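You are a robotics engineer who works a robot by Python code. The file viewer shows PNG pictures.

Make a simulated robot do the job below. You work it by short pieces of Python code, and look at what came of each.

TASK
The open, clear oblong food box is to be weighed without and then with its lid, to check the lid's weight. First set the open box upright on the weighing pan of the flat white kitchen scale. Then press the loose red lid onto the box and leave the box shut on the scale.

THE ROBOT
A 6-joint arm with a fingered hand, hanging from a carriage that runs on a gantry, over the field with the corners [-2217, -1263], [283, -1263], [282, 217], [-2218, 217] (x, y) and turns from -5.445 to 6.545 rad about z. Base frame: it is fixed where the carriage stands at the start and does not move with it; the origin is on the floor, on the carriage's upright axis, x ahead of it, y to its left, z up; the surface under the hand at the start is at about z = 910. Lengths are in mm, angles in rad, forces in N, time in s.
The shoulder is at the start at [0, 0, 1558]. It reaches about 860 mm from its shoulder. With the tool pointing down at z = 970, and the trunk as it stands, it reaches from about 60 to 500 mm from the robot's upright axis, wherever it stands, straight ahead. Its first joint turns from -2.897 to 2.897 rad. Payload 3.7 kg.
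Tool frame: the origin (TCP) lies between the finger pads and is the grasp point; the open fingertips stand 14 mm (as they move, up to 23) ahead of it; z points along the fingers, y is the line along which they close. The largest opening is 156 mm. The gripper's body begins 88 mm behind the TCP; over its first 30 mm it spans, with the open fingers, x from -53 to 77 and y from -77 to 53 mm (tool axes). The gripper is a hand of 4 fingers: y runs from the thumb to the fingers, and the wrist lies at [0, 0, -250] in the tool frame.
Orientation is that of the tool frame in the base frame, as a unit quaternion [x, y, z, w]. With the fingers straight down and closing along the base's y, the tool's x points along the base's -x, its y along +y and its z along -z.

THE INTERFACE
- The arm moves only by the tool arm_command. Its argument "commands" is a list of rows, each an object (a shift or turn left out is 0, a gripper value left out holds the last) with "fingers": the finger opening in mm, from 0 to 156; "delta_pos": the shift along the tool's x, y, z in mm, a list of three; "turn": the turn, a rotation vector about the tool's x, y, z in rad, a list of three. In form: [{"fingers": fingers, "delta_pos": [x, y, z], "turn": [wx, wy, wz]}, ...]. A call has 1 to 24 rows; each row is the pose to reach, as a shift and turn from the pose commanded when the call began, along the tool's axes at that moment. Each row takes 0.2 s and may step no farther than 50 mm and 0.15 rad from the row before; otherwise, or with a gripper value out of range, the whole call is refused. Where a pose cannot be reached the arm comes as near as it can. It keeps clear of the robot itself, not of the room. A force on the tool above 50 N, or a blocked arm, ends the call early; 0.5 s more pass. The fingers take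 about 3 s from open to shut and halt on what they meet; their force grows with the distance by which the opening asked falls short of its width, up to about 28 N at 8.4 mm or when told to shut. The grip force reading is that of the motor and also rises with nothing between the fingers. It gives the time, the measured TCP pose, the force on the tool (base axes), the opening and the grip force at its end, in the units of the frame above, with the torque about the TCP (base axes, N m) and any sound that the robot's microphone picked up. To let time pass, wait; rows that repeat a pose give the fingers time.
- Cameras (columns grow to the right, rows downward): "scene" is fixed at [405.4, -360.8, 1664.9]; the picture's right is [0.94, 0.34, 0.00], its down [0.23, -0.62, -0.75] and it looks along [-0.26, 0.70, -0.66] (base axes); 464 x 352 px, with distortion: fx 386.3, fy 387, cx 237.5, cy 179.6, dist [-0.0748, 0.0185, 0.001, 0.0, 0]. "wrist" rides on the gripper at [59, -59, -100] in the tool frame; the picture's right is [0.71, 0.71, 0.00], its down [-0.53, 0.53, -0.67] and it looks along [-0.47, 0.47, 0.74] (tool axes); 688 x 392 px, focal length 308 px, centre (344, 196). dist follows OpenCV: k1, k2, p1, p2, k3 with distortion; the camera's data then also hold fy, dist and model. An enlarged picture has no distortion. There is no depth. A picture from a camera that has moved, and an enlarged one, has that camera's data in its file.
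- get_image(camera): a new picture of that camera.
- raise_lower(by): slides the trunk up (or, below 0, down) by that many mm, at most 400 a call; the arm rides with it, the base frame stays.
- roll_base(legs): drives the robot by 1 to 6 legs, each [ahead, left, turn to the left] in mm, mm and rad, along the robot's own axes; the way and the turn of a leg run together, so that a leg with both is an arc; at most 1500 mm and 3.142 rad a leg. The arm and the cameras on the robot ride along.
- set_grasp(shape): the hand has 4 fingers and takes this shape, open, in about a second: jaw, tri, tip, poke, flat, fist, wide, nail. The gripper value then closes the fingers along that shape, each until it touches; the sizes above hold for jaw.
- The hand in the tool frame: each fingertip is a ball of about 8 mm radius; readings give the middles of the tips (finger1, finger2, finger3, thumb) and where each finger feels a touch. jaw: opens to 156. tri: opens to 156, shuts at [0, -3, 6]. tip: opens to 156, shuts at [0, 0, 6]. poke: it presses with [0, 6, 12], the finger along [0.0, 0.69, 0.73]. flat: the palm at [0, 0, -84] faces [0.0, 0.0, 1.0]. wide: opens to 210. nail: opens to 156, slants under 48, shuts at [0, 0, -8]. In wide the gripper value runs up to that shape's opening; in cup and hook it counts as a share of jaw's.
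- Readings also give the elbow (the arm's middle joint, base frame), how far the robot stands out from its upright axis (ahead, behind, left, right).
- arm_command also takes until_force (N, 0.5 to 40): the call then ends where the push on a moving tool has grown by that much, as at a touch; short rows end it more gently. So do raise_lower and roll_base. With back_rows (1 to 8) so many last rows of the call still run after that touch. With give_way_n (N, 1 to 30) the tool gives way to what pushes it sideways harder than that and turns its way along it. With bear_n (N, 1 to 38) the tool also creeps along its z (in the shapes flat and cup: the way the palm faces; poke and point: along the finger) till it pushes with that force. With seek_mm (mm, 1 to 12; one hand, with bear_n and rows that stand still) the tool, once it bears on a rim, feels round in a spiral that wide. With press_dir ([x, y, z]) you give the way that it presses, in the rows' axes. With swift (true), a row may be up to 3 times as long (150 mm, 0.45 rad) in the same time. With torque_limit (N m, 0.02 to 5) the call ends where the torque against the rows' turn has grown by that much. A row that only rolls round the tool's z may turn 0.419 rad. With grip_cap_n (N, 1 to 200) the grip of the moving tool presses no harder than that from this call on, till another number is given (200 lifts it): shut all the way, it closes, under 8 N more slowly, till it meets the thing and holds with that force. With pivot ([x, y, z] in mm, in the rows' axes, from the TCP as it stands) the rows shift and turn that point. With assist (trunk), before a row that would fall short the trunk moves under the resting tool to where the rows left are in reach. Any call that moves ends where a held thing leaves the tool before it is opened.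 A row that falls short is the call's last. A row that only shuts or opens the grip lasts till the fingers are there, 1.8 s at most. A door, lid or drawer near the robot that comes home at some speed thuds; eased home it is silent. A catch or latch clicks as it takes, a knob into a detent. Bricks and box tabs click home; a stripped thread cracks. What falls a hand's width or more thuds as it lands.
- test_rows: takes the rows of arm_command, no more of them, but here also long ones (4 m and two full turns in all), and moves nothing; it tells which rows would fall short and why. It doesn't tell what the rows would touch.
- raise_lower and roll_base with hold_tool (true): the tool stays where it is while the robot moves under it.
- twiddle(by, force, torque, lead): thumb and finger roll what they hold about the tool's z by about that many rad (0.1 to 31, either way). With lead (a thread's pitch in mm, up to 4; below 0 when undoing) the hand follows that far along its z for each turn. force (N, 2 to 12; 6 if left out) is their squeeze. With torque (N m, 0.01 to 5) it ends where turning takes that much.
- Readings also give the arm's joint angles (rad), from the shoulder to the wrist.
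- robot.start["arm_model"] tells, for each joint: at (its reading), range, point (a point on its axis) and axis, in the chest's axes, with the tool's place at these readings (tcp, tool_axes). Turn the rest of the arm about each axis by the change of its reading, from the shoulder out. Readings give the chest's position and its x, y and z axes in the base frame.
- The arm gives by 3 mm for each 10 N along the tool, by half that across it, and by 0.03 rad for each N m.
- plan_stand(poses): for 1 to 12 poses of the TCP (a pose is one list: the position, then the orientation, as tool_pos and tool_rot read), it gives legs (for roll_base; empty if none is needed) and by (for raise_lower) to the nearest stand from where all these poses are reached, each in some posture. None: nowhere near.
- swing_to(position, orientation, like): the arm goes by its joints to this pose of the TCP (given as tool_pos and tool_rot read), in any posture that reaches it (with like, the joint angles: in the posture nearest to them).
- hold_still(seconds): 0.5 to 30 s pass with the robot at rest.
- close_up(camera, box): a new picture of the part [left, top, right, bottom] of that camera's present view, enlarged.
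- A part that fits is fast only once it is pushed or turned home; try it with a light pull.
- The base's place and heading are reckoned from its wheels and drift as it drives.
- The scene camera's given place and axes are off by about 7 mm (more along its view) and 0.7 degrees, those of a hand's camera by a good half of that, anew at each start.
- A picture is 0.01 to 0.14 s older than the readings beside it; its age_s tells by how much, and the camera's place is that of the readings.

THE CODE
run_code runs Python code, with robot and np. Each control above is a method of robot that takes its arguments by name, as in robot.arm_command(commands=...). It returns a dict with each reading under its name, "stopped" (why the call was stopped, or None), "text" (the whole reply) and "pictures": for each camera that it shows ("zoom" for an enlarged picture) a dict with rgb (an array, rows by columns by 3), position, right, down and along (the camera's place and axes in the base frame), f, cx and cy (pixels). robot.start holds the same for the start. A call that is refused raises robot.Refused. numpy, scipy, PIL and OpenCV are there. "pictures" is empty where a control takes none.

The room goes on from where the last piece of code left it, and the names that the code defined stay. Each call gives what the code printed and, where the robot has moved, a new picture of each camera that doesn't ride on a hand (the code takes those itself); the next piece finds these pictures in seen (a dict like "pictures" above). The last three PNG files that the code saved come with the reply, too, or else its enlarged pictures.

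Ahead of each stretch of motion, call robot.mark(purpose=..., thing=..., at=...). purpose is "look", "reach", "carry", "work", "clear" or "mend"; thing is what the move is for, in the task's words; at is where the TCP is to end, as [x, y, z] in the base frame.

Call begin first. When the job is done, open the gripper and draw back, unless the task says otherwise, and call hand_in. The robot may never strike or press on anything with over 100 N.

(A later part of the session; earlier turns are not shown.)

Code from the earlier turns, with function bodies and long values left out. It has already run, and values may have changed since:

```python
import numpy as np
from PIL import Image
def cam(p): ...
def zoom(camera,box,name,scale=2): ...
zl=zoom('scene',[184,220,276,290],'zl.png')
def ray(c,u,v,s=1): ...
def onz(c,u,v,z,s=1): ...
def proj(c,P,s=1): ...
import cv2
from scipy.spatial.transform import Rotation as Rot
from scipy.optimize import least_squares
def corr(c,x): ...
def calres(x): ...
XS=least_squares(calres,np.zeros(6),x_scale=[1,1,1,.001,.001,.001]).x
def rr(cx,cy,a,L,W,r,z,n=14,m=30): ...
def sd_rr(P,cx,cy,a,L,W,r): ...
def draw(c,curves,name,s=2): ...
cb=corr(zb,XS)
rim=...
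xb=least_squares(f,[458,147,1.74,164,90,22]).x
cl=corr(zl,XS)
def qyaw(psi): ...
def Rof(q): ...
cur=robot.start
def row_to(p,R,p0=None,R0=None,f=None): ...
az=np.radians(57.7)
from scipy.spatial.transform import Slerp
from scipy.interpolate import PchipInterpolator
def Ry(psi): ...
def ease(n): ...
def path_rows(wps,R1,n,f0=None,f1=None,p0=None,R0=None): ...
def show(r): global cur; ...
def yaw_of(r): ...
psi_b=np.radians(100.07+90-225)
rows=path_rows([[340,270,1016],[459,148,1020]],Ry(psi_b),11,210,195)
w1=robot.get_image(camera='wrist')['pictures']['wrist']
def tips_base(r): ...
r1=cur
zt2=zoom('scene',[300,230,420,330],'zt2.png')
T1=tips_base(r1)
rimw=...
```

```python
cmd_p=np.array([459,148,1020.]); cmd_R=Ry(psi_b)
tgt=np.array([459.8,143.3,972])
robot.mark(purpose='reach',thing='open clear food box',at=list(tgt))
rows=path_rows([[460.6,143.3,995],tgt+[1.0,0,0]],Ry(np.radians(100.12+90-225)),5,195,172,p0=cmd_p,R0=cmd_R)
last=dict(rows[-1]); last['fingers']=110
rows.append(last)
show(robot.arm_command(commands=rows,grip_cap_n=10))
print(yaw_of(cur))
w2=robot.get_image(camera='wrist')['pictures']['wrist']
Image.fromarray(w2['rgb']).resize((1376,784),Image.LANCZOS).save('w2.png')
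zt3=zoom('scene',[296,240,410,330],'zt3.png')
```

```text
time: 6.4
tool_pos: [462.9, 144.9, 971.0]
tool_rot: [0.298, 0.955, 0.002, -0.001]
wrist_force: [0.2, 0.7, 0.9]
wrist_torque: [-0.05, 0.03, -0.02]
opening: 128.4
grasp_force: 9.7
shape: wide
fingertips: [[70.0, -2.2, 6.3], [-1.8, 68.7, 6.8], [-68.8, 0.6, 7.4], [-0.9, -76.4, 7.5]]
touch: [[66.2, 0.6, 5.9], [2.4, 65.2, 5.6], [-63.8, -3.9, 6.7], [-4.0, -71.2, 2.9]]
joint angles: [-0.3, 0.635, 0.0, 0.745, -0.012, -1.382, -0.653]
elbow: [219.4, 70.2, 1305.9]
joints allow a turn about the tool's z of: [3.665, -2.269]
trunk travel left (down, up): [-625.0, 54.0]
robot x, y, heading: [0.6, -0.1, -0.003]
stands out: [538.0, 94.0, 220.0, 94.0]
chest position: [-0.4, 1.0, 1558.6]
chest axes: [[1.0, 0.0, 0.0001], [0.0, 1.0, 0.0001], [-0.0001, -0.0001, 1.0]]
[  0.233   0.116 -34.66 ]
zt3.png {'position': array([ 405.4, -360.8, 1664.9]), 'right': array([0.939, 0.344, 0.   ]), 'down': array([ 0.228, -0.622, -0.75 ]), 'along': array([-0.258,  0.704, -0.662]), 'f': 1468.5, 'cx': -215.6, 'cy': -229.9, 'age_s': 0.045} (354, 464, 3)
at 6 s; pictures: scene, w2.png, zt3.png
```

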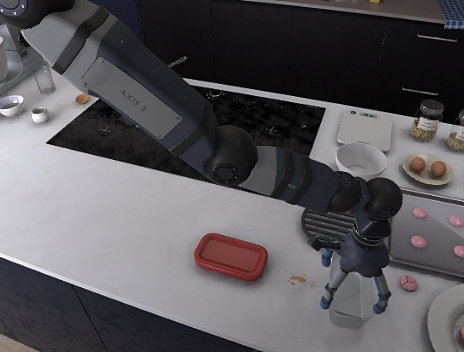

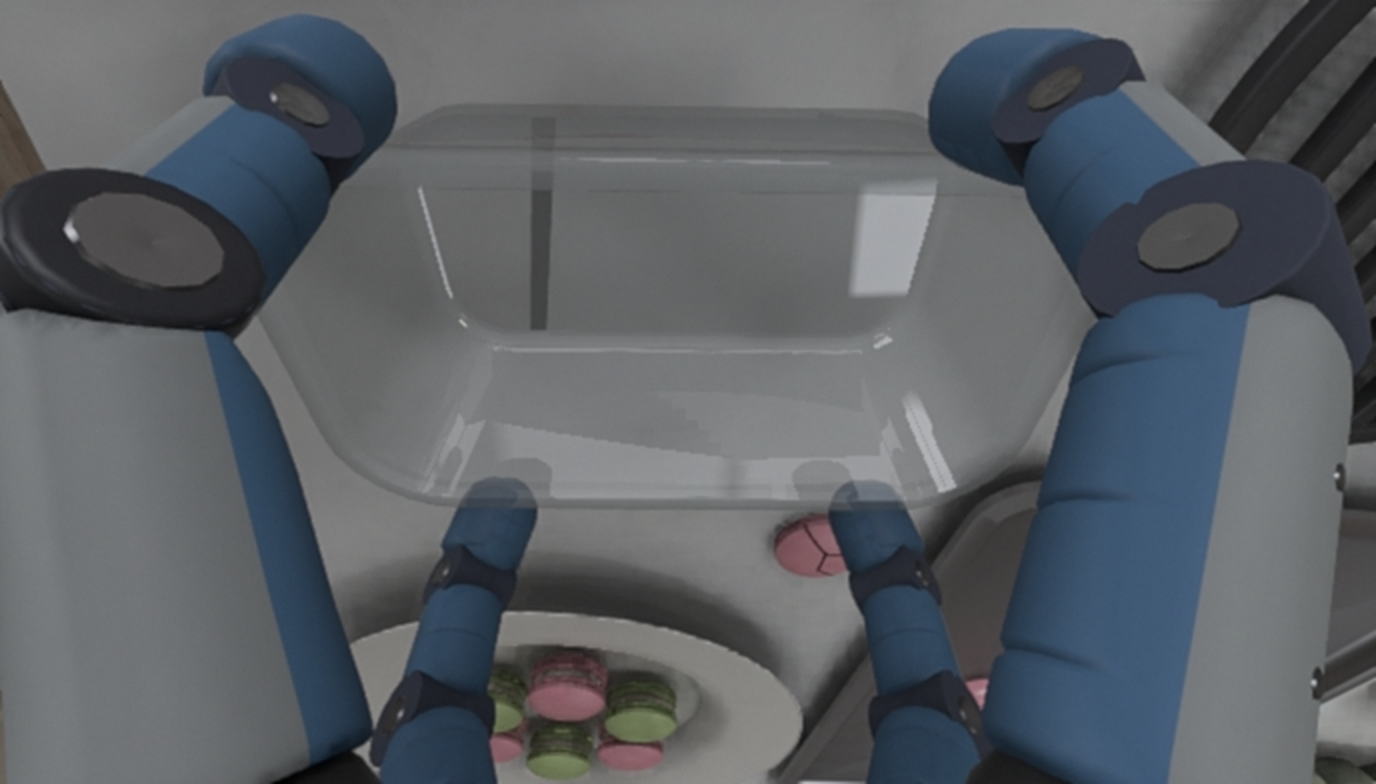

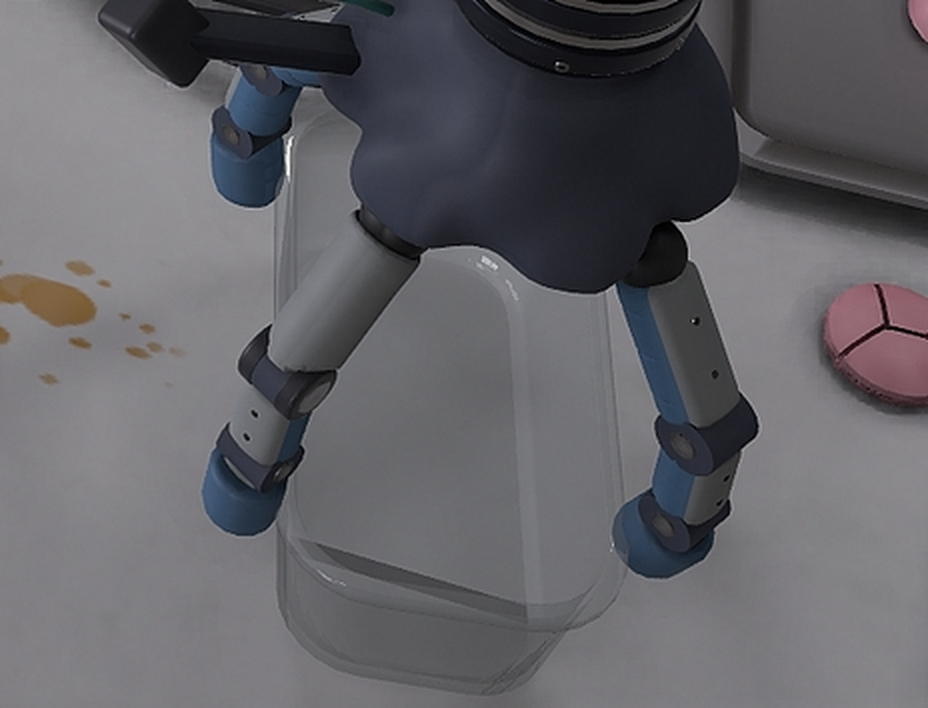

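```python
r2=cur
base_t=np.array([280.,214.]); place=np.array([425.,785.])
d=place-base_t; rad=np.linalg.norm(d); az_t=np.arctan2(d[1],d[0])
b0=np.array(cur['robot x, y, heading']); p0=np.array(cur['tool_pos'])
az0=np.arctan2(p0[1]-b0[1],p0[0]-b0[0]); th=az_t-az0
psi_s=np.radians(45.86)
pol=lambda r_,z,a=az0,b=b0:[b[0]+r_*np.cos(a),b[1]+r_*np.sin(a),z]
print(rad,np.degrees(az_t),np.degrees(th))
robot.mark(purpose='carry',thing='open clear food box',at=[425,785,992])
rows=path_rows([pol(487,1020),pol(528,1100),pol(rad,1192)],Ry(psi_s-th),11)
t=robot.test_rows(commands=rows)['text']; print(t)
assert 'every row' in t
show(robot.arm_command(commands=rows))
assert not cur['stopped'] and len(cur['touch'])==4
b0=np.array(cur['robot x, y, heading'])
D=Rot.from_euler('z',-b0[2]).apply(np.r_[base_t-b0[:2],0])[:2]
V=np.array([[np.sin(th),-(1-np.cos(th))],[1-np.cos(th),np.sin(th)]])/th
leg=np.linalg.solve(V,D); print(leg,th)
show(robot.roll_base(legs=[[float(leg[0]),float(leg[1]),float(th)]]))
print(yaw_of(cur))
w3=robot.get_image(camera='wrist')['pictures']['wrist']
Image.fromarray(w3['rgb']).resize((1376,784),Image.LANCZOS).save('w3.png')
```

```text
589.1230771239572 75.75146354901698 58.337475118023896
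every row is in reach
fingertips at the last pose, as now bent (base frame): [[493.0, 189.0, 1186.0], [579.0, 243.0, 1185.0], [628.0, 162.0, 1186.0], [545.0, 102.0, 1186.0]]
time: 9.4
tool_pos: [560.4, 175.5, 1193.4]
tool_rot: [0.109, 0.994, -0.004, 0.001]
wrist_force: [0.1, 0.6, -1.3]
wrist_torque: [-0.02, -0.01, -0.04]
opening: 127.3
grasp_force: 9.9
shape: wide
fingertips: [[69.5, -1.8, 7.3], [-1.8, 68.7, 6.8], [-68.1, -0.2, 6.4], [-0.1, -75.2, 7.5]]
touch: [[65.7, 2.0, 5.7], [2.0, 64.0, 6.7], [-65.0, -3.9, 7.0], [-4.3, -71.1, 2.9]]
joint angles: [-0.3, 1.112, 0.0, 0.604, -0.051, -1.716, -1.002]
elbow: [305.5, 93.6, 1439.1]
joints allow a turn about the tool's z of: [4.014, -1.92]
trunk travel left (down, up): [-625.0, 54.0]
robot x, y, heading: [0.6, -0.1, -0.003]
stands out: [646.0, 94.0, 261.0, 94.0]
chest position: [-0.4, 0.9, 1558.6]
chest axes: [[1.0, 0.0, -0.0001], [0.0, 1.0, 0.0], [0.0001, 0.0, 1.0]]
[363.67   54.127] 1.0181810181097846
time: 12.3
tool_pos: [425.3, 783.3, 1192.8]
tool_rot: [-0.388, 0.922, -0.002, 0.003]
wrist_force: [0.4, -0.2, -1.1]
wrist_torque: [-0.03, 0.01, -0.04]
opening: 127.3
grasp_force: 9.9
shape: wide
fingertips: [[70.1, -0.2, 7.1], [-1.4, 68.4, 7.0], [-68.1, -0.2, 6.4], [-0.1, -75.2, 7.5]]
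touch: [[66.0, 2.1, 6.6], [1.6, 66.9, 6.6], [-65.4, -3.7, 7.4], [-4.1, -70.3, 3.0]]
joint angles: [-0.3, 1.11, 0.0, 0.609, -0.051, -1.719, -1.002]
elbow: [358.5, 523.5, 1439.0]
trunk travel left (down, up): [-625.0, 54.0]
robot x, y, heading: [278.6, 214.2, 1.014]
stands out: [645.0, 94.0, 261.0, 94.0]
chest position: [279.3, 213.4, 1557.9]
chest axes: [[0.5273, 0.8497, -0.0001], [-0.8497, 0.5273, 0.0], [0.0, 0.0001, 1.0]]
[-0.235 -0.353 45.645]
at 12 s; pictures: scene, w3.png
```

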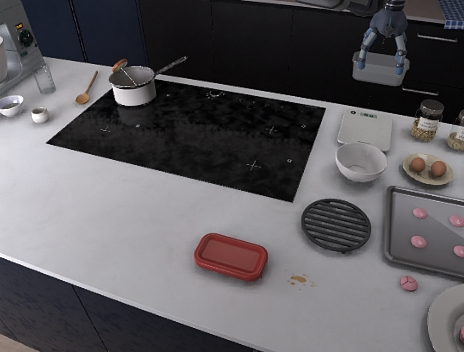

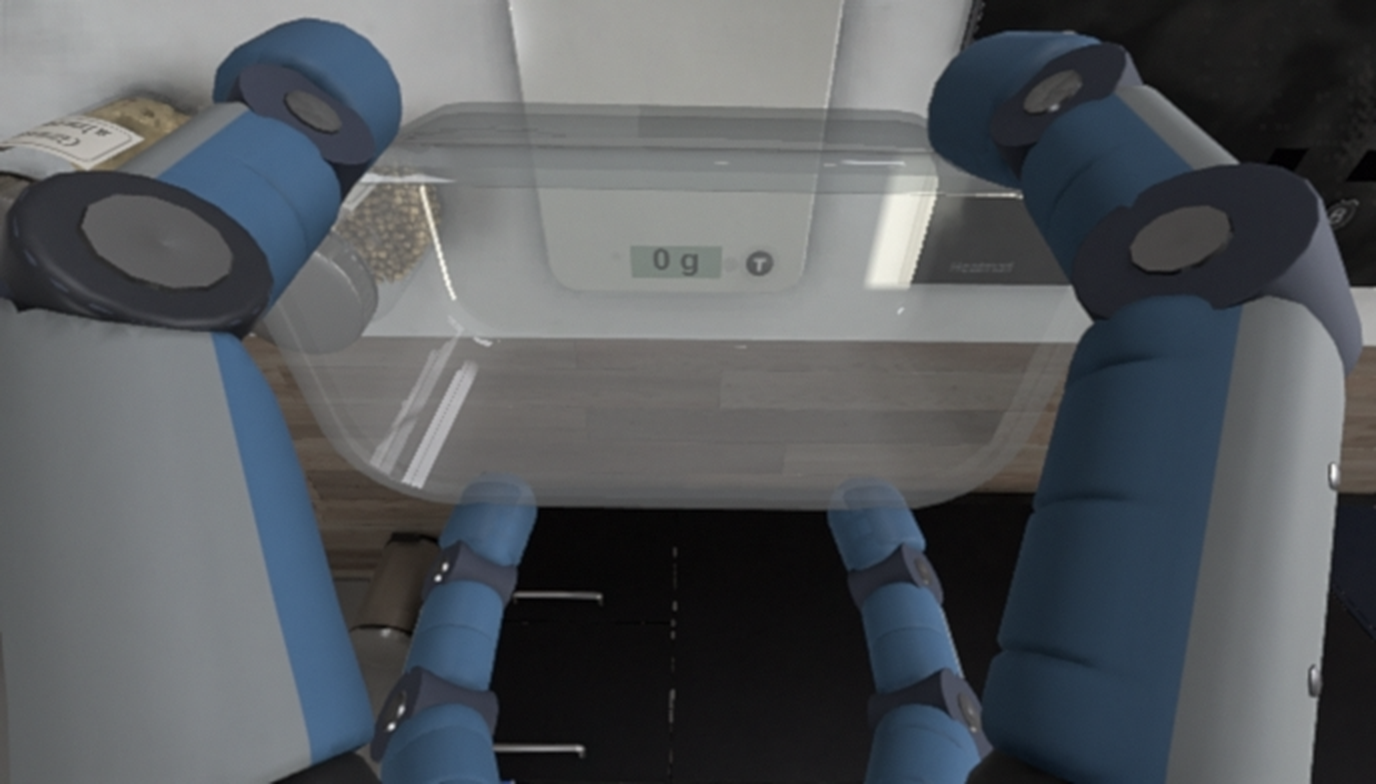

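```python
r3=cur
for h in [925,930,935]:
    print(h,[onz(w3,*p,h,2).round(1) for p in [(511,5),(548,255),(843,5),(807,255),(680,292),(759,264),(675,247)]])
zt4=zoom('scene',[330,10,450,100],'zt4.png')
print(proj(corr(zt4,XS),tips_base(r3),2))
```

```text
925 [array([517.4, 762.9, 925. ]), array([518.8, 907.1, 925. ]), array([346.4, 761. , 925. ]), array([345. , 904.7, 925. ]), array([430.1, 935. , 925. ]), array([376.6, 912. , 925. ]), array([433.4, 900. , 925. ])]
930 [array([516.2, 762.1, 930. ]), array([517.5, 904.3, 930. ]), array([347.5, 760.1, 930. ]), array([346.1, 902. , 930. ]), array([430. , 931.8, 930. ]), array([377.2, 909.1, 930. ]), array([433.3, 897.3, 930. ])]
935 [array([514.9, 761.2, 935. ]), array([516.2, 901.5, 935. ]), array([348.5, 759.3, 935. ]), array([347.2, 899.2, 935. ]), array([429.9, 928.6, 935. ]), array([377.9, 906.2, 935. ]), array([433.2, 894.6, 935. ])]
zt4.png {'position': array([ 405.4, -360.8, 1664.9]), 'right': array([0.939, 0.344, 0.   ]), 'down': array([ 0.228, -0.622, -0.75 ]), 'along': array([-0.258,  0.704, -0.662]), 'f': 1410.8, 'cx': -340.6, 'cy': 644.3, 'age_s': 0.039} (354, 464, 3)
[[257.14  439.139]
 [287.163 340.094]
 [533.222 369.075]
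 [537.187 479.794]]
at 12 s; pictures: zt4.png
```

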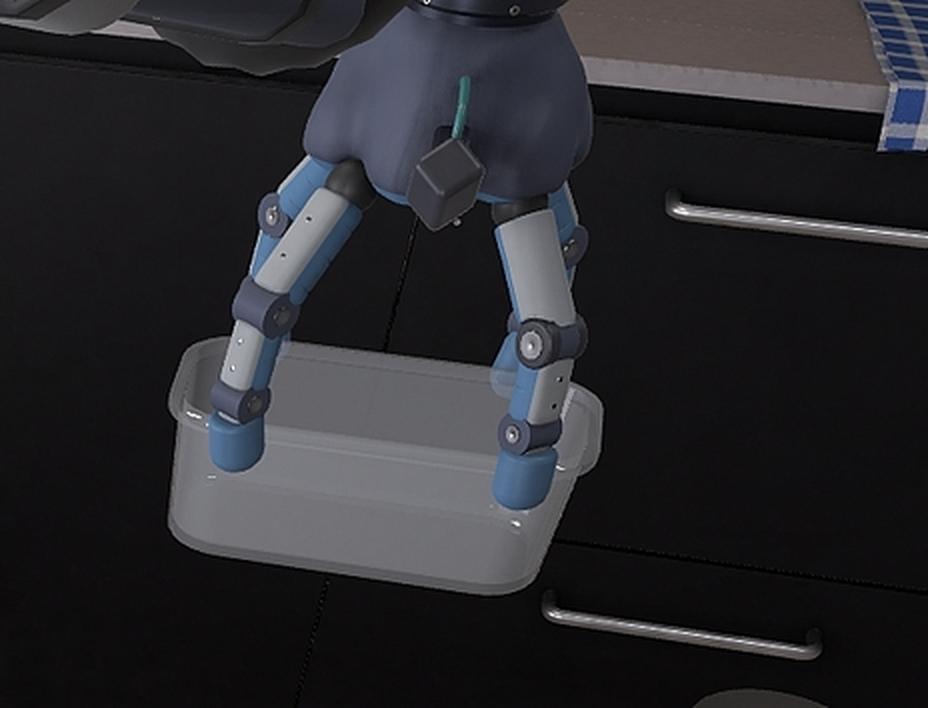

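```python
for dz in [0,-10,-20,-30]:
    print(dz,robot.test_rows(commands=[row_to([431,786,1192.8+dz],Ry(psi_s))])['text'])
```

```text
0 every row is in reach
fingertips at the last pose, as now bent (base frame): [[383.0, 734.0, 1186.0], [383.0, 834.0, 1186.0], [479.0, 834.0, 1186.0], [485.0, 733.0, 1186.0]]
-10 every row is in reach
fingertips at the last pose, as now bent (base frame): [[383.0, 735.0, 1176.0], [383.0, 834.0, 1176.0], [479.0, 834.0, 1176.0], [485.0, 733.0, 1176.0]]
-20 every row is in reach
fingertips at the last pose, as now bent (base frame): [[383.0, 734.0, 1166.0], [383.0, 834.0, 1166.0], [479.0, 834.0, 1166.0], [485.0, 733.0, 1166.0]]
-30 every row is in reach
fingertips at the last pose, as now bent (base frame): [[383.0, 734.0, 1156.0], [383.0, 834.0, 1156.0], [479.0, 834.0, 1156.0], [485.0, 733.0, 1156.0]]
at 12 s; pictures: scene
```

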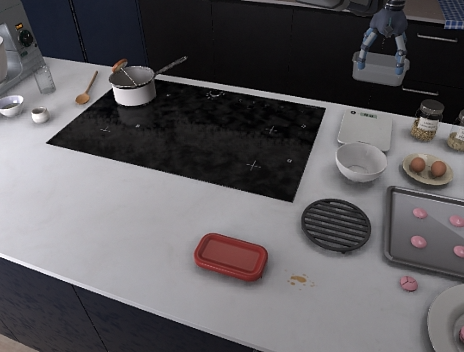

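```python
robot.mark(purpose='carry',thing='open clear food box',at=[431,786,991])
show(robot.raise_lower(by=-183))
w4=robot.get_image(camera='wrist')['pictures']['wrist']; r4=cur
Image.fromarray(w4['rgb']).resize((1376,784),Image.LANCZOS).save('w4.png')
zt5=zoom('scene',[320,70,420,160],'zt5.png')
print(yaw_of(cur))
```

```text
time: 15.3
tool_pos: [424.9, 783.0, 1011.1]
tool_rot: [-0.388, 0.922, -0.002, 0.002]
wrist_force: [0.0, 0.0, -0.4]
wrist_torque: [-0.01, -0.03, 0.01]
opening: 127.3
grasp_force: 9.8
shape: wide
fingertips: [[70.1, -0.2, 7.1], [-1.4, 68.4, 7.0], [-68.1, -0.2, 6.4], [-0.1, -75.2, 7.5]]
touch: [[66.9, 2.1, 6.7], [1.6, 65.6, 6.7], [-64.6, -4.0, 6.9], [-3.5, -70.7, 3.6]]
joint angles: [-0.302, 1.11, 0.0, 0.609, -0.049, -1.721, -1.002]
elbow: [362.3, 525.7, 1256.1]
trunk travel left (down, up): [-442.0, 237.0]
robot x, y, heading: [278.8, 214.4, 1.014]
stands out: [645.0, 94.0, 262.0, 94.0]
chest position: [279.2, 214.3, 1375.2]
chest axes: [[0.5272, 0.8497, -0.0001], [-0.8497, 0.5272, 0.0], [0.0, 0.0001, 1.0]]
zt5.png {'position': array([ 405.4, -360.8, 1664.9]), 'right': array([0.939, 0.344, 0.   ]), 'down': array([ 0.228, -0.622, -0.75 ]), 'along': array([-0.258,  0.704, -0.662]), 'f': 1482.3, 'cx': -285.0, 'cy': 429.7, 'age_s': 0.039} (354, 464, 3)
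[-0.235 -0.235 45.645]
at 15 s; pictures: scene, w4.png, zt5.png
```

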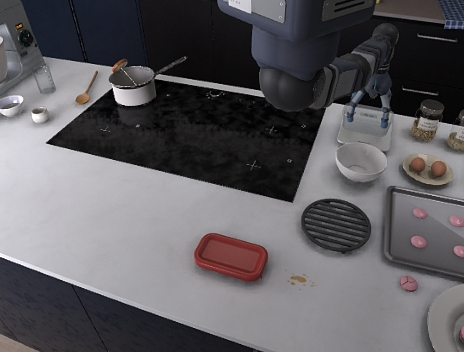

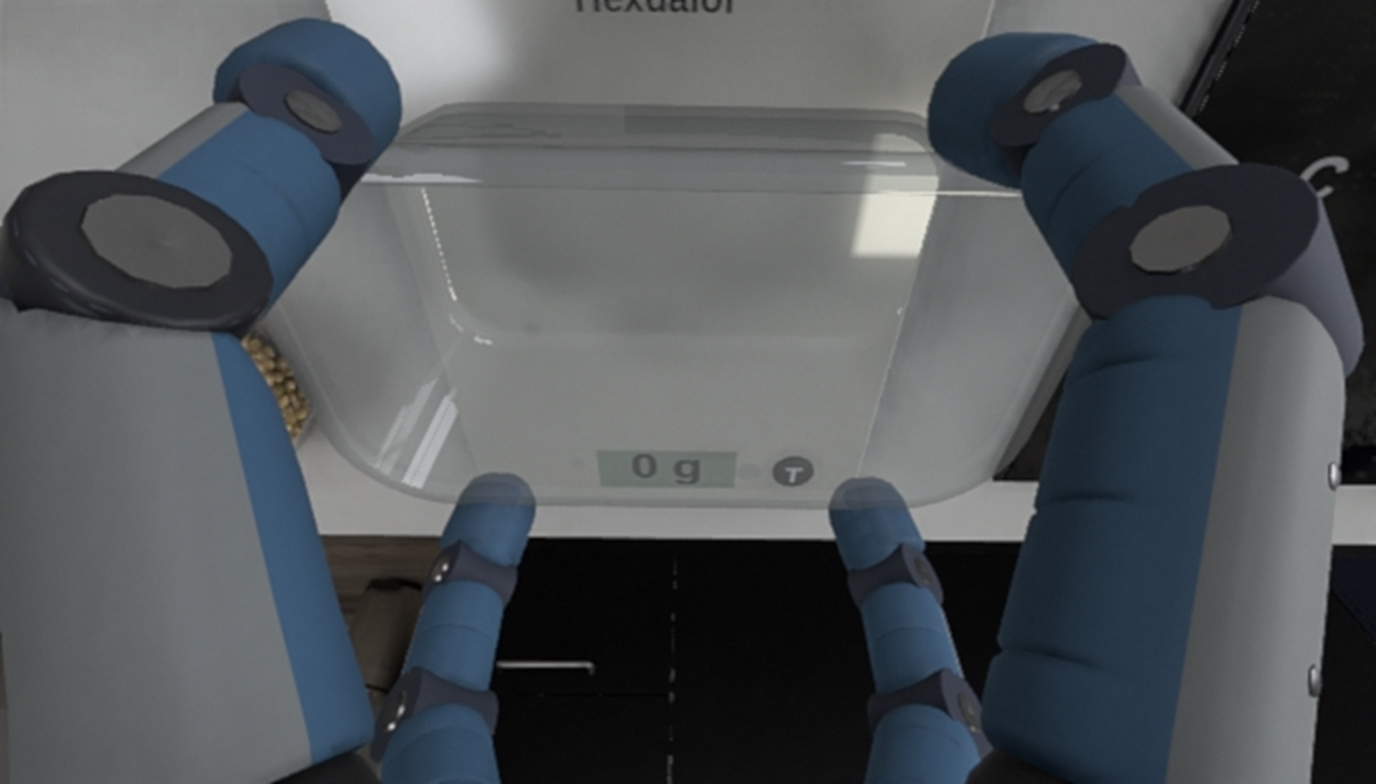

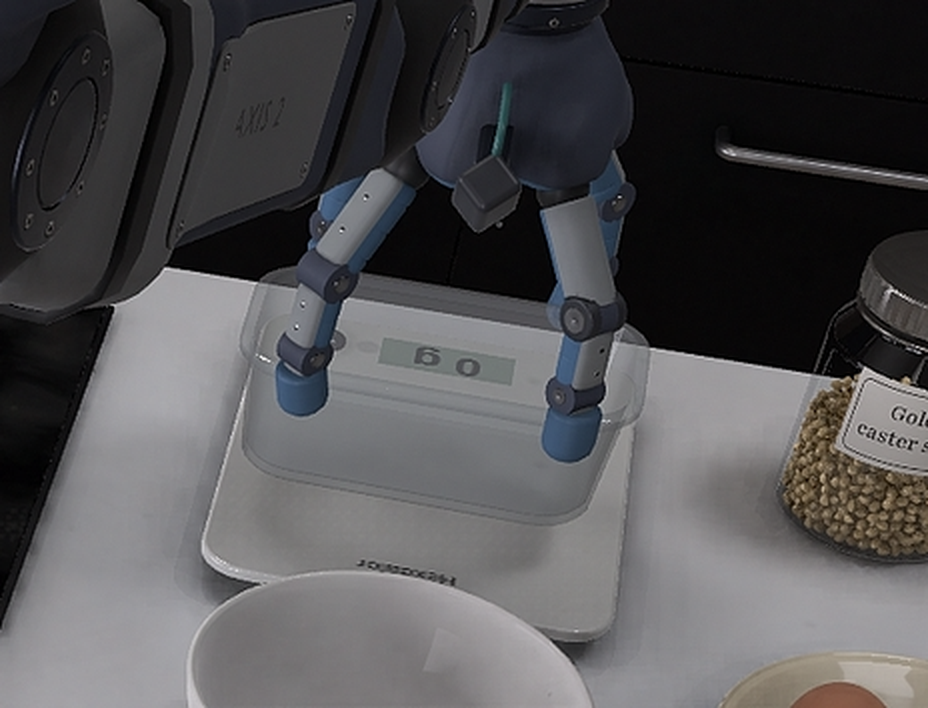

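```python
def tri(obs):
    A=np.zeros((3,3));b=np.zeros(3)
    for c,u,v,s in obs:
        o,d=ray(c,u,v,s); M=np.eye(3)-np.outer(d,d); A+=M;b+=M@o
    return np.linalg.solve(A,b)
print('tare',tri([(w3,759,264,2),(w4,793,471,2)]))
print([onz(w4,*p,930,2).round(1) for p in [(325,5),(995,5),(793,471)]])
R=Ry(psi_s)
rows=[row_to(p,R) for p in [[427,784.2,1008],[429.6,785.4,1004],[431,786,999.5],[431,786,996],[431,786,993],[431,786,990.5],[431,786,988],[431,786,985.5],[431,786,983],[431,786,980]]]
print(robot.test_rows(commands=rows)['text'])
show(robot.arm_command(commands=rows,until_force=3))
print(yaw_of(cur))
w5=robot.get_image(camera='wrist')['pictures']['wrist']; r5=cur
Image.fromarray(w5['rgb']).resize((1376,784),Image.LANCZOS).save('w5.png')
zt6=zoom('scene',[320,80,420,160],'zt6.png')
```

```text
tare [376.851 909.103 929.883]
[array([517.1, 732.3, 930. ]), array([347.7, 730.3, 930. ]), array([376.5, 908.9, 930. ])]
every row is in reach
fingertips at the last pose, as now bent (base frame): [[384.0, 735.0, 971.0], [383.0, 834.0, 971.0], [479.0, 834.0, 972.0], [485.0, 733.0, 972.0]]
time: 17.4
tool_pos: [432.0, 785.2, 989.8]
tool_rot: [-0.387, 0.922, 0.0, 0.0]
wrist_force: [0.5, 0.1, -0.1]
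wrist_torque: [-0.01, -0.03, 0.0]
opening: 127.3
grasp_force: 9.7
shape: wide
fingertips: [[70.1, -0.2, 7.1], [-1.4, 68.4, 7.0], [-68.1, -0.2, 6.4], [-0.1, -75.2, 7.5]]
touch: [[65.8, 2.1, 7.2], [2.1, 66.7, 7.1], [-65.6, -4.2, 6.8], [-4.2, -70.8, 3.0]]
joint angles: [-0.29, 1.164, 0.0, 0.417, -0.04, -1.581, -1.021]
elbow: [364.7, 527.1, 1270.4]
joints allow a turn about the tool's z of: [4.189, -2.094]
trunk travel left (down, up): [-442.0, 237.0]
robot x, y, heading: [278.7, 214.4, 1.014]
stands out: [651.0, 94.0, 257.0, 94.0]
chest position: [279.3, 213.5, 1374.2]
chest axes: [[0.5272, 0.8497, 0.0], [-0.8497, 0.5272, 0.0], [0.0, 0.0, 1.0]]
stopped in row 8: the force on the tool changed by as much as was asked; the commanded pose now lies on the row's line, as far along as the tool got
[ 0.     0.    45.539]
zt6.png {'position': array([ 405.4, -360.8, 1664.9]), 'right': array([0.939, 0.344, 0.   ]), 'down': array([ 0.228, -0.622, -0.75 ]), 'along': array([-0.258,  0.704, -0.662]), 'f': 1668.1, 'cx': -349.5, 'cy': 439.1, 'age_s': 0.018} (354, 464, 3)
at 17 s; pictures: scene, w5.png, zt6.png
```

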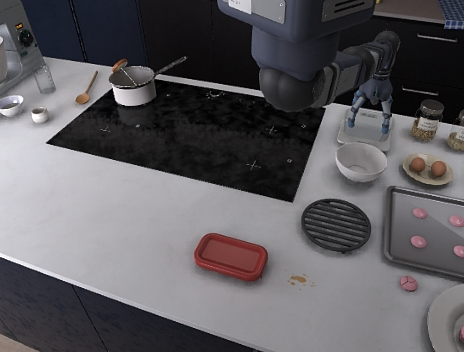

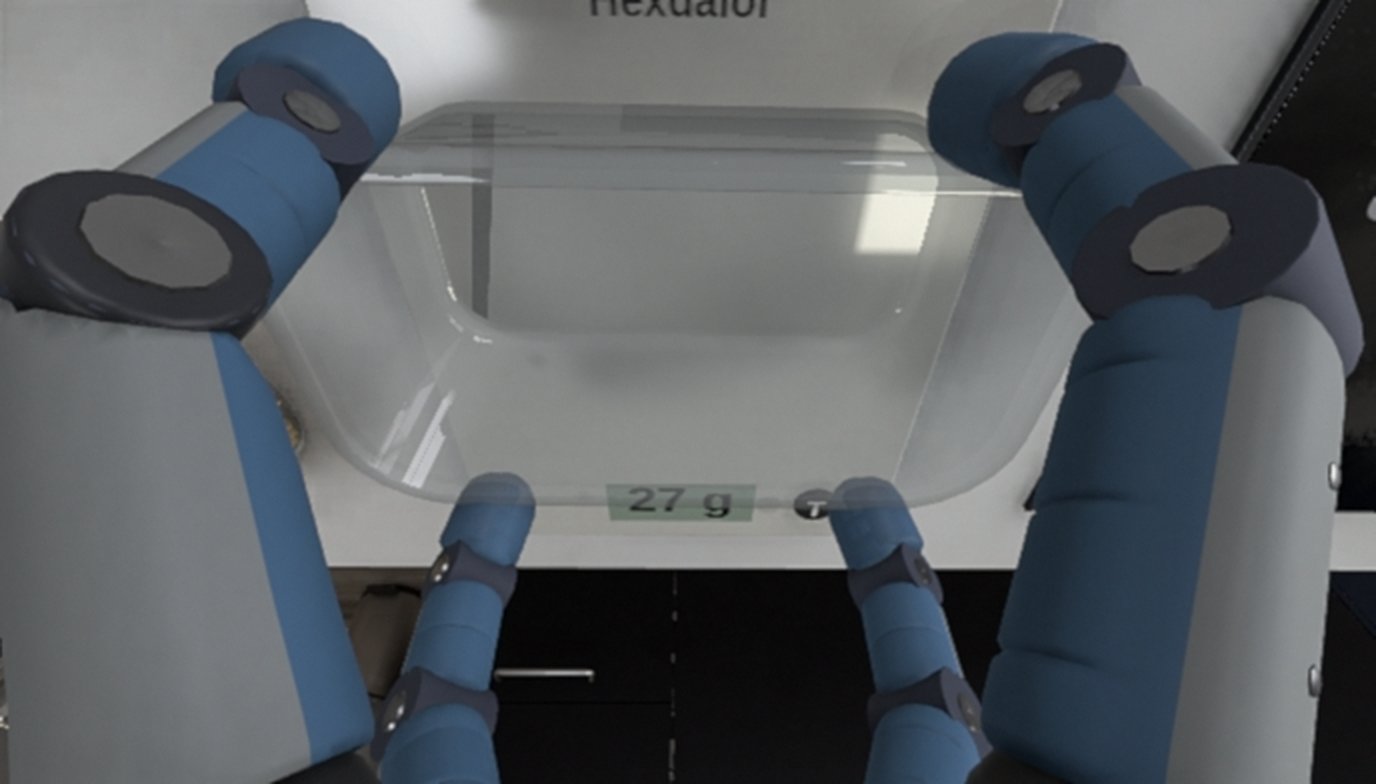

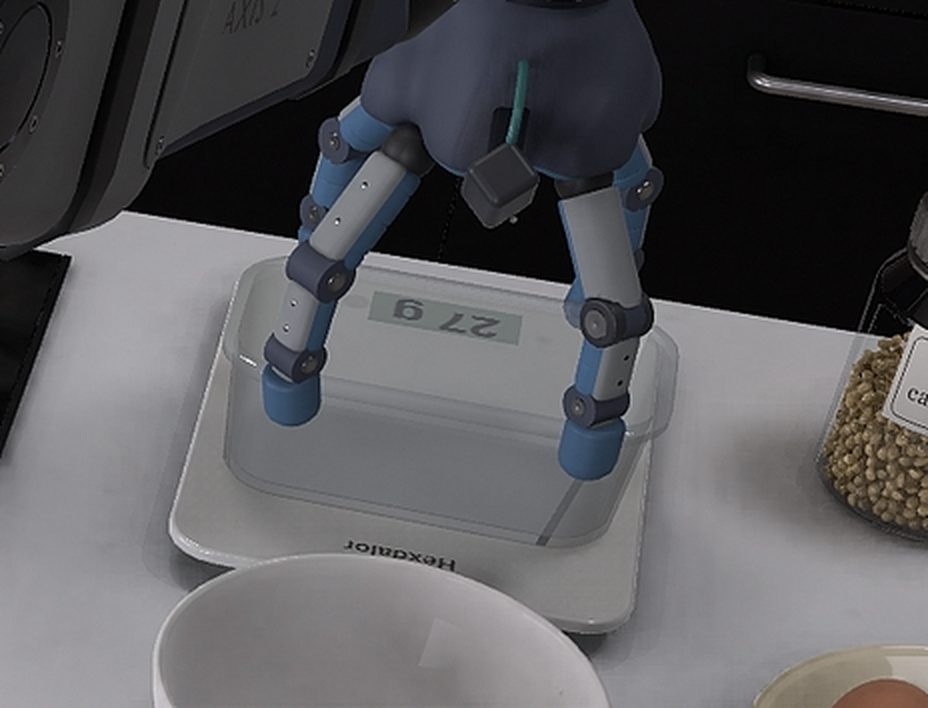

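```python
robot.mark(purpose='clear',thing='open clear food box',at=[432,785,1162])
show(robot.arm_command(commands=[{'fingers':195}]))
r6=cur
w6=robot.get_image(camera='wrist')['pictures']['wrist']
Image.fromarray(w6['rgb']).resize((1376,784),Image.LANCZOS).save('w6.png')
w6z=[robot.close_up(camera='wrist',box=b)['pictures']['zoom'] for b in ([70,40,370,270],[320,40,620,270])]
assert cur['opening']>180
show(robot.raise_lower(by=172))
r7=cur
w7=robot.get_image(camera='wrist')['pictures']['wrist']
Image.fromarray(w7['rgb']).resize((1376,784),Image.LANCZOS).save('w7.png')
zs2=zoom('scene',[324,90,408,154],'zs2.png')
```

```text
time: 19.6
tool_pos: [431.9, 785.2, 989.8]
tool_rot: [-0.387, 0.922, 0.0, 0.0]
wrist_force: [-0.2, -0.7, -1.2]
mean force: [-0.05, 0.11, -0.36]
wrist_torque: [-0.03, -0.01, 0.0]
opening: 196.1
grasp_force: 0.1
shape: wide
fingertips: [[105.8, 0.1, -6.6], [-0.3, 105.9, -6.7], [-104.4, 0.4, -6.1], [0.5, -104.2, -7.1]]
joint angles: [-0.29, 1.162, 0.0, 0.421, -0.038, -1.581, -1.023]
elbow: [364.7, 527.1, 1270.4]
joints allow a turn about the tool's z of: [4.189, -2.094]
trunk travel left (down, up): [-442.0, 237.0]
robot x, y, heading: [278.8, 214.4, 1.014]
stands out: [681.0, 94.0, 287.0, 94.0]
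chest position: [279.3, 213.5, 1374.3]
chest axes: [[0.5272, 0.8497, 0.0], [-0.8497, 0.5272, 0.0], [0.0, 0.0, 1.0]]
time: 22.1
tool_pos: [432.5, 785.6, 1160.8]
tool_rot: [-0.387, 0.922, 0.0, 0.0]
wrist_force: [0.1, 1.3, 1.5]
wrist_torque: [-0.01, -0.03, -0.01]
opening: 196.1
grasp_force: 0.1
shape: wide
fingertips: [[105.8, 0.1, -6.6], [-0.3, 105.9, -6.7], [-104.4, 0.4, -6.1], [0.5, -104.2, -7.1]]
joint angles: [-0.293, 1.169, 0.0, 0.4, -0.012, -1.569, -1.045]
elbow: [364.4, 528.6, 1447.9]
trunk travel left (down, up): [-614.0, 65.0]
robot x, y, heading: [278.8, 214.4, 1.014]
stands out: [681.0, 94.0, 287.0, 94.0]
chest position: [279.7, 214.9, 1546.0]
chest axes: [[0.5272, 0.8497, 0.0001], [-0.8497, 0.5272, 0.0], [0.0, -0.0001, 1.0]]
zs2.png {'position': array([ 405.4, -360.8, 1664.9]), 'right': array([0.939, 0.344, 0.   ]), 'down': array([ 0.228, -0.622, -0.75 ]), 'along': array([-0.258,  0.704, -0.662]), 'f': 2064.2, 'cx': -464.1, 'cy': 489.5, 'age_s': 0.045} (354, 464, 3)
at 22 s; pictures: scene, w6.png, w7.png, zs2.png
```

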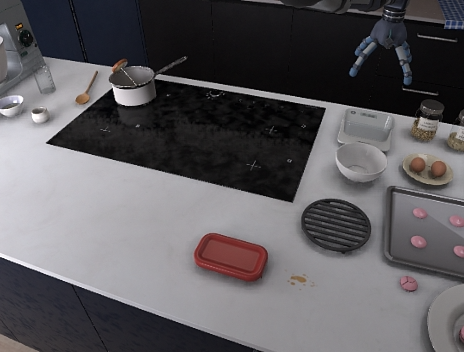

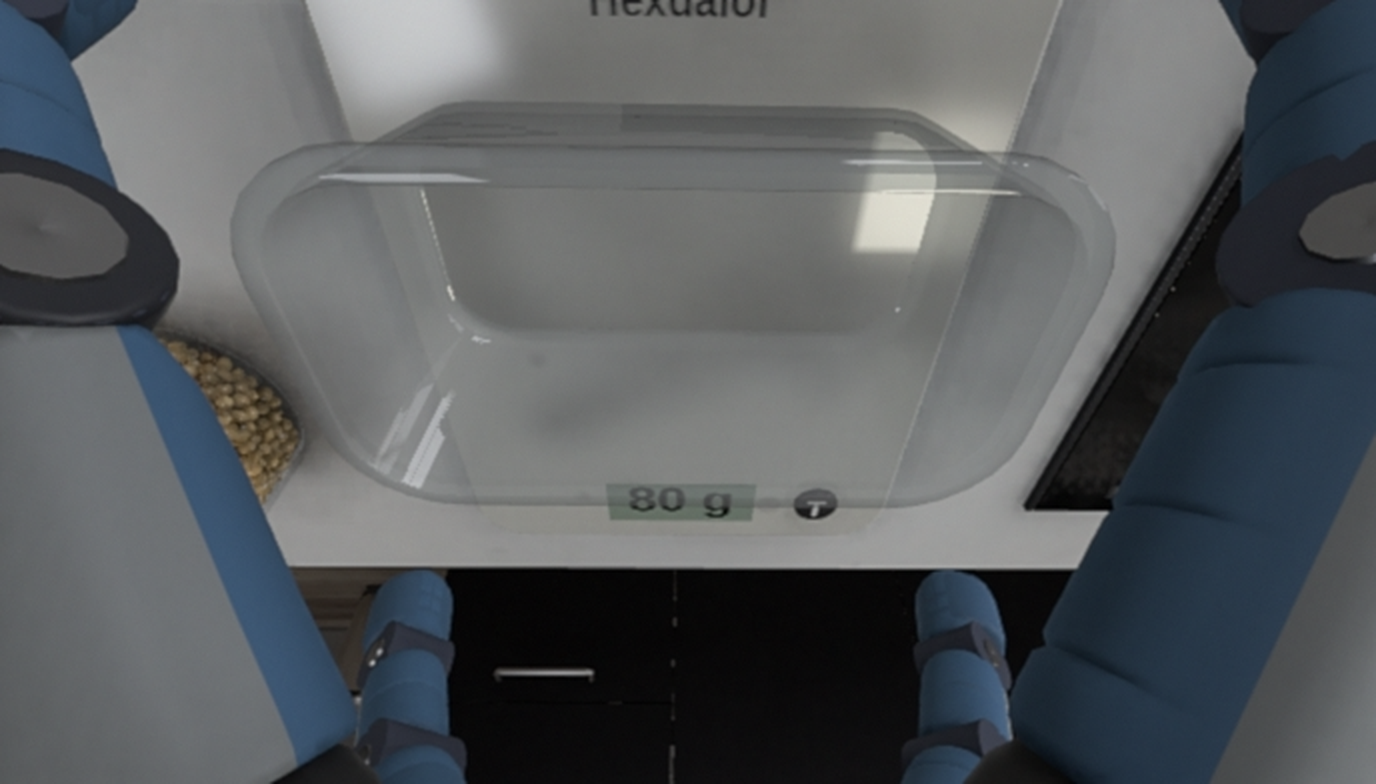

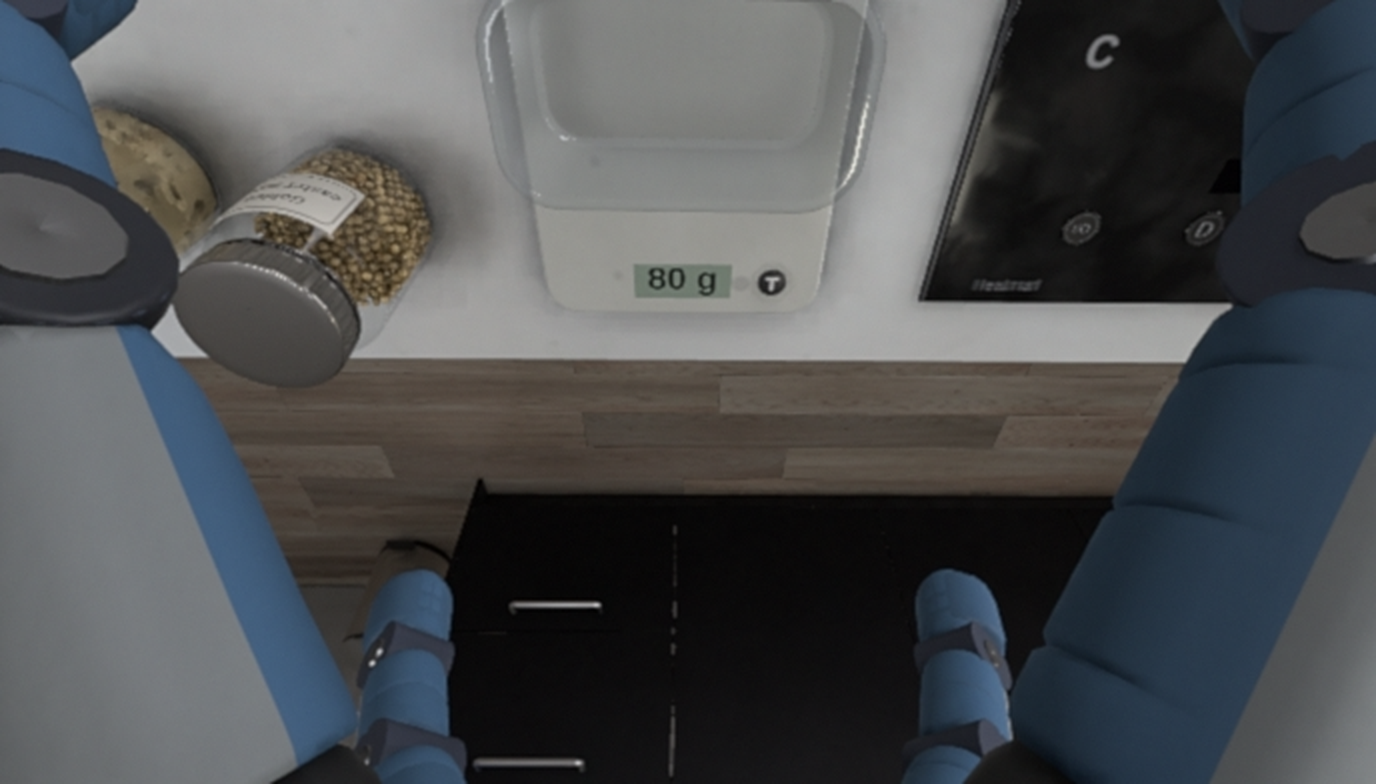

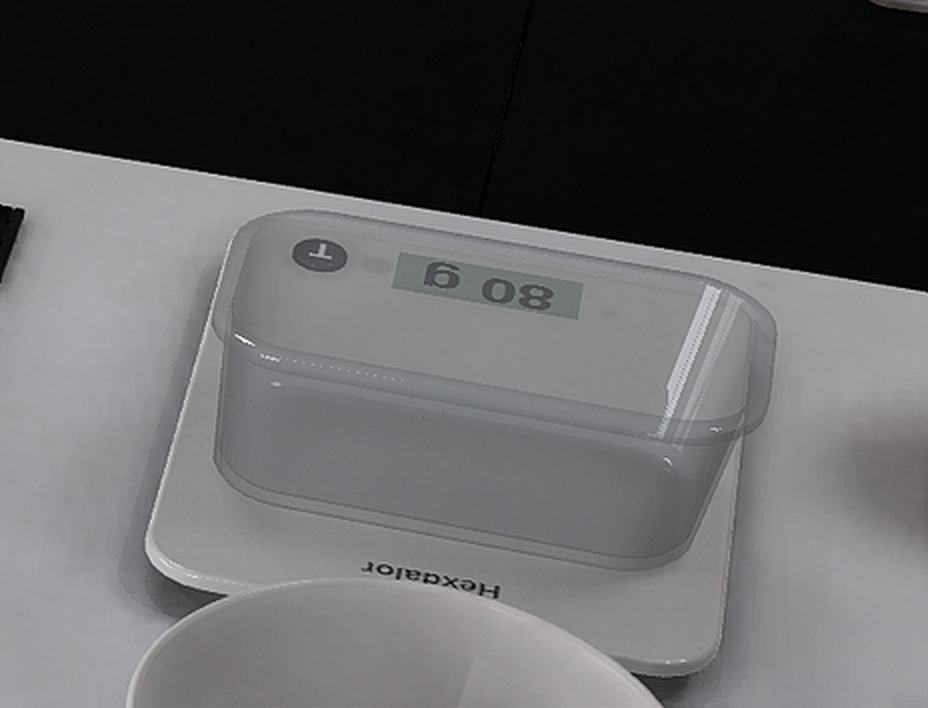

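```python
B=np.array([279.3,214.0])
def polar(r_,a,z): return [B[0]+r_*np.cos(np.radians(a)),B[1]+r_*np.sin(np.radians(a)),z]
hov=np.array([183,166,965.])
psi_l=np.radians(45.4)
wps=[[402,722,1128],[372,660,1078],[335,585,1040],[290,495,1018],[235,390,1010],[186,295,1005],[168,222,992],hov]
for w in wps: print(w,round(np.linalg.norm(np.array(w[:2])-B)))
rows=path_rows(wps,Ry(psi_l),24)
t=robot.test_rows(commands=rows)['text']; print(t)
assert 'every row' in t
robot.mark(purpose='reach',thing='red lid',at=list(hov))
show(robot.arm_command(commands=rows)); r8=cur
print(yaw_of(cur))
w8=robot.get_image(camera='wrist')['pictures']['wrist']
Image.fromarray(w8['rgb']).resize((1376,784),Image.LANCZOS).save('w8.png')
zt8=zoom('scene',[170,195,290,290],'zt8.png')
```

```text
[402, 722, 1128] 523
[372, 660, 1078] 456
[335, 585, 1040] 375
[290, 495, 1018] 281
[235, 390, 1010] 181
[186, 295, 1005] 124
[168, 222, 992] 112
[183. 166. 965.] 108
every row is in reach
fingertips at the last pose, as now bent (base frame): [[111.0, 90.0, 972.0], [109.0, 239.0, 972.0], [258.0, 240.0, 971.0], [260.0, 92.0, 972.0]]
time: 27.3
tool_pos: [184.8, 165.4, 965.3]
tool_rot: [-0.386, 0.922, 0.0, 0.001]
wrist_force: [0.3, 0.7, 1.2]
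wrist_torque: [-0.02, -0.03, -0.03]
opening: 196.1
grasp_force: 0.1
shape: wide
fingertips: [[105.8, 0.1, -6.6], [-0.3, 105.9, -6.7], [-106.2, 0.4, -6.3], [0.5, -104.2, -7.1]]
joint angles: [-2.571, -0.586, 0.0, 2.183, -0.045, -1.599, 1.269]
elbow: [422.5, 281.5, 1242.4]
joints allow a turn about the tool's z of: [1.92, -4.363]
trunk travel left (down, up): [-614.0, 65.0]
robot x, y, heading: [278.7, 214.4, 1.014]
stands out: [291.0, 207.0, 170.0, 154.0]
chest position: [279.3, 214.0, 1546.4]
chest axes: [[0.5272, 0.8497, 0.0], [-0.8497, 0.5272, 0.0], [0.0, 0.0, 1.0]]
[ 0.    -0.118 45.434]
zt8.png {'position': array([ 405.4, -360.8, 1664.9]), 'right': array([0.939, 0.344, 0.   ]), 'down': array([ 0.228, -0.622, -0.75 ]), 'along': array([-0.258,  0.704, -0.662]), 'f': 1432.7, 'cx': 259.9, 'cy': -57.2, 'age_s': 0.027} (354, 464, 3)
at 27 s; pictures: scene, w8.png, zt8.png
```

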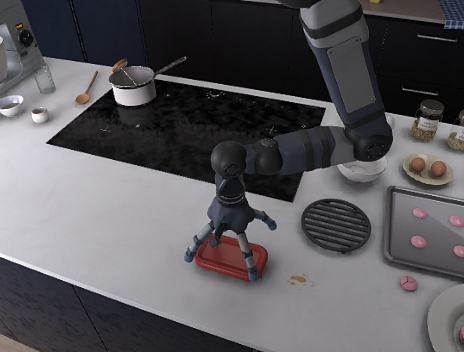

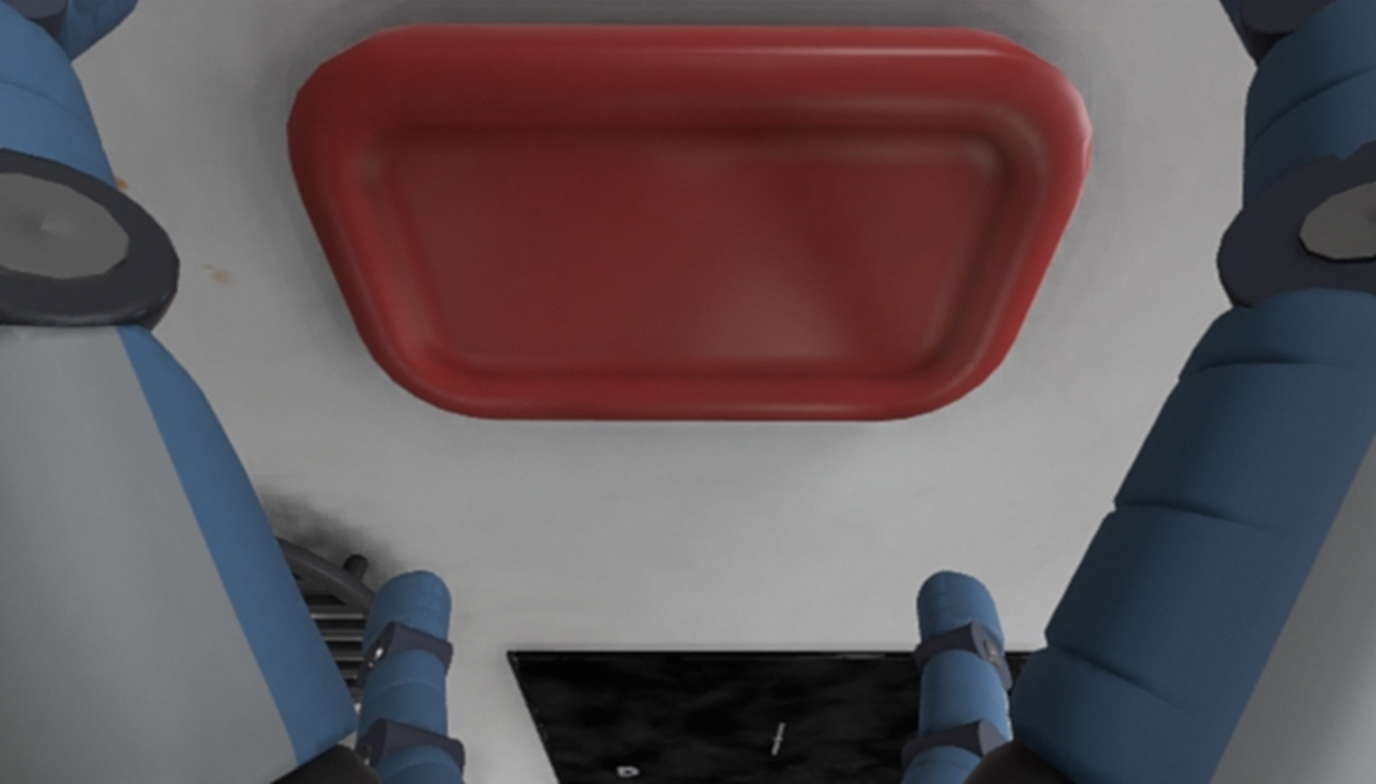

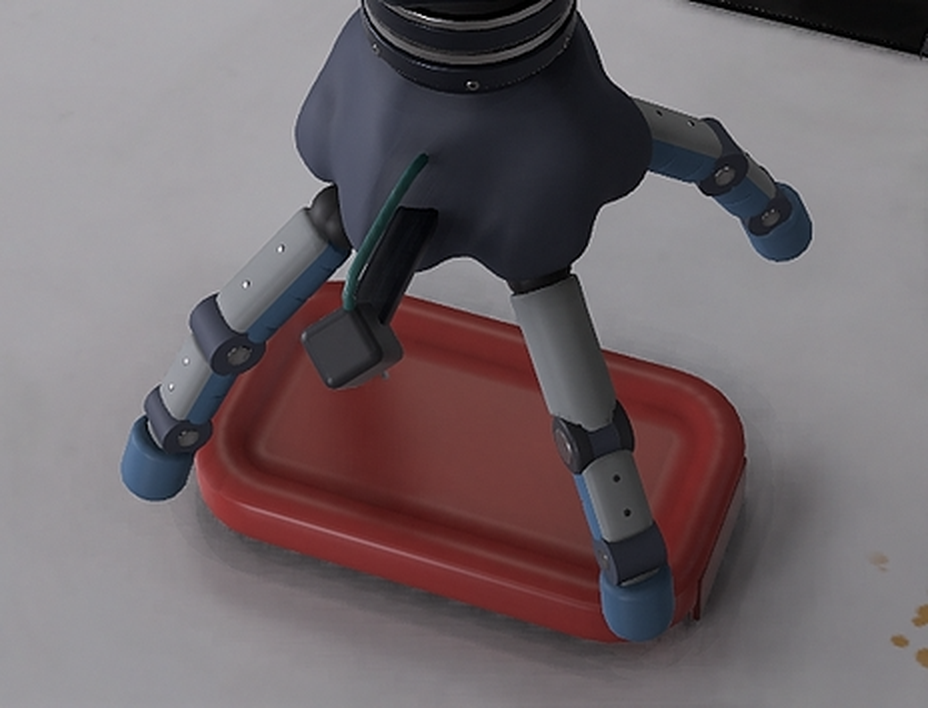

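```python
from scipy.spatial import ConvexHull
from scipy import ndimage as ndi
def redness(rgb):
    a=rgb.astype(float); return (a[...,0]-0.5*(a[...,1]+a[...,2]))
def contour_red(c,frac=0.5,up=4):
    a=c['rgb'].astype(float); rd=(a[...,0]-0.5*(a[...,1]+a[...,2]))
    big=cv2.resize(rd,None,fx=up,fy=up,interpolation=cv2.INTER_CUBIC)
    thr=frac*np.median(rd[rd>25])
    m=(big>thr).astype(np.uint8)
    cs,_=cv2.findContours(m,cv2.RETR_EXTERNAL,cv2.CHAIN_APPROX_NONE); k=max(cs,key=cv2.contourArea)[:,0,:].astype(float)
    return (k+0.5)/up-0.5
def hull_dist(pp,pts):
    h=ConvexHull(pp); return (pts@h.equations[:,:2].T+h.equations[:,2]).max(1)
def lid_pts(cx,cy,a,z0,L,W,r,H,e):
    out=[rr(cx,cy,a,L,W,r,z0,n=6)]
    for t in np.linspace(0,np.pi/2,5):
        i=e*(1-np.cos(t)); out.append(rr(cx,cy,a,L-2*i,W-2*i,r-i,z0+H-e+e*np.sin(t),n=6))
    return np.vstack(out)
kl=contour_red(zl)[::12]; k8=contour_red(w8)[::16]
kl=kl[~((kl[:,0]>380)&(kl[:,1]>180))]
def f(x):
    sh=x[7:]
    return np.r_[hull_dist(proj(cl,lid_pts(*x[:3],910,*sh)),kl)*0.5, hull_dist(proj(w8,lid_pts(*x[3:7],*sh)),k8)*0.5,(x[11]-5)*0.5]
s=least_squares(f,[180,165,0,184,164,0,910,169,97,27,18,5],loss='soft_l1',f_scale=0.3); xL=s.x; print(xL,np.degrees(xL[[2,5]]),np.std(s.fun))
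draw(w8,[rr(*xL[3:6],*xL[7:10],xL[6]),rr(*xL[3:6],*xL[7:10],xL[6]+xL[10]-xL[11])],'a.png')
draw(cl,[rr(*xL[:3],*xL[7:10],910),rr(*xL[:3],*xL[7:10],910+xL[10]-xL[11])],'b.png')
print('hob corner',onz(w8,508,651,912,2))
```

```text
[180.081 165.862   0.009 182.913 158.777   0.002 922.234 170.266  97.76
  29.662  16.942   3.093] [0.494 0.123] 0.1385530416198307
hob corner [278.964 408.988 912.   ]
at 27 s; pictures: a.png, b.png
```

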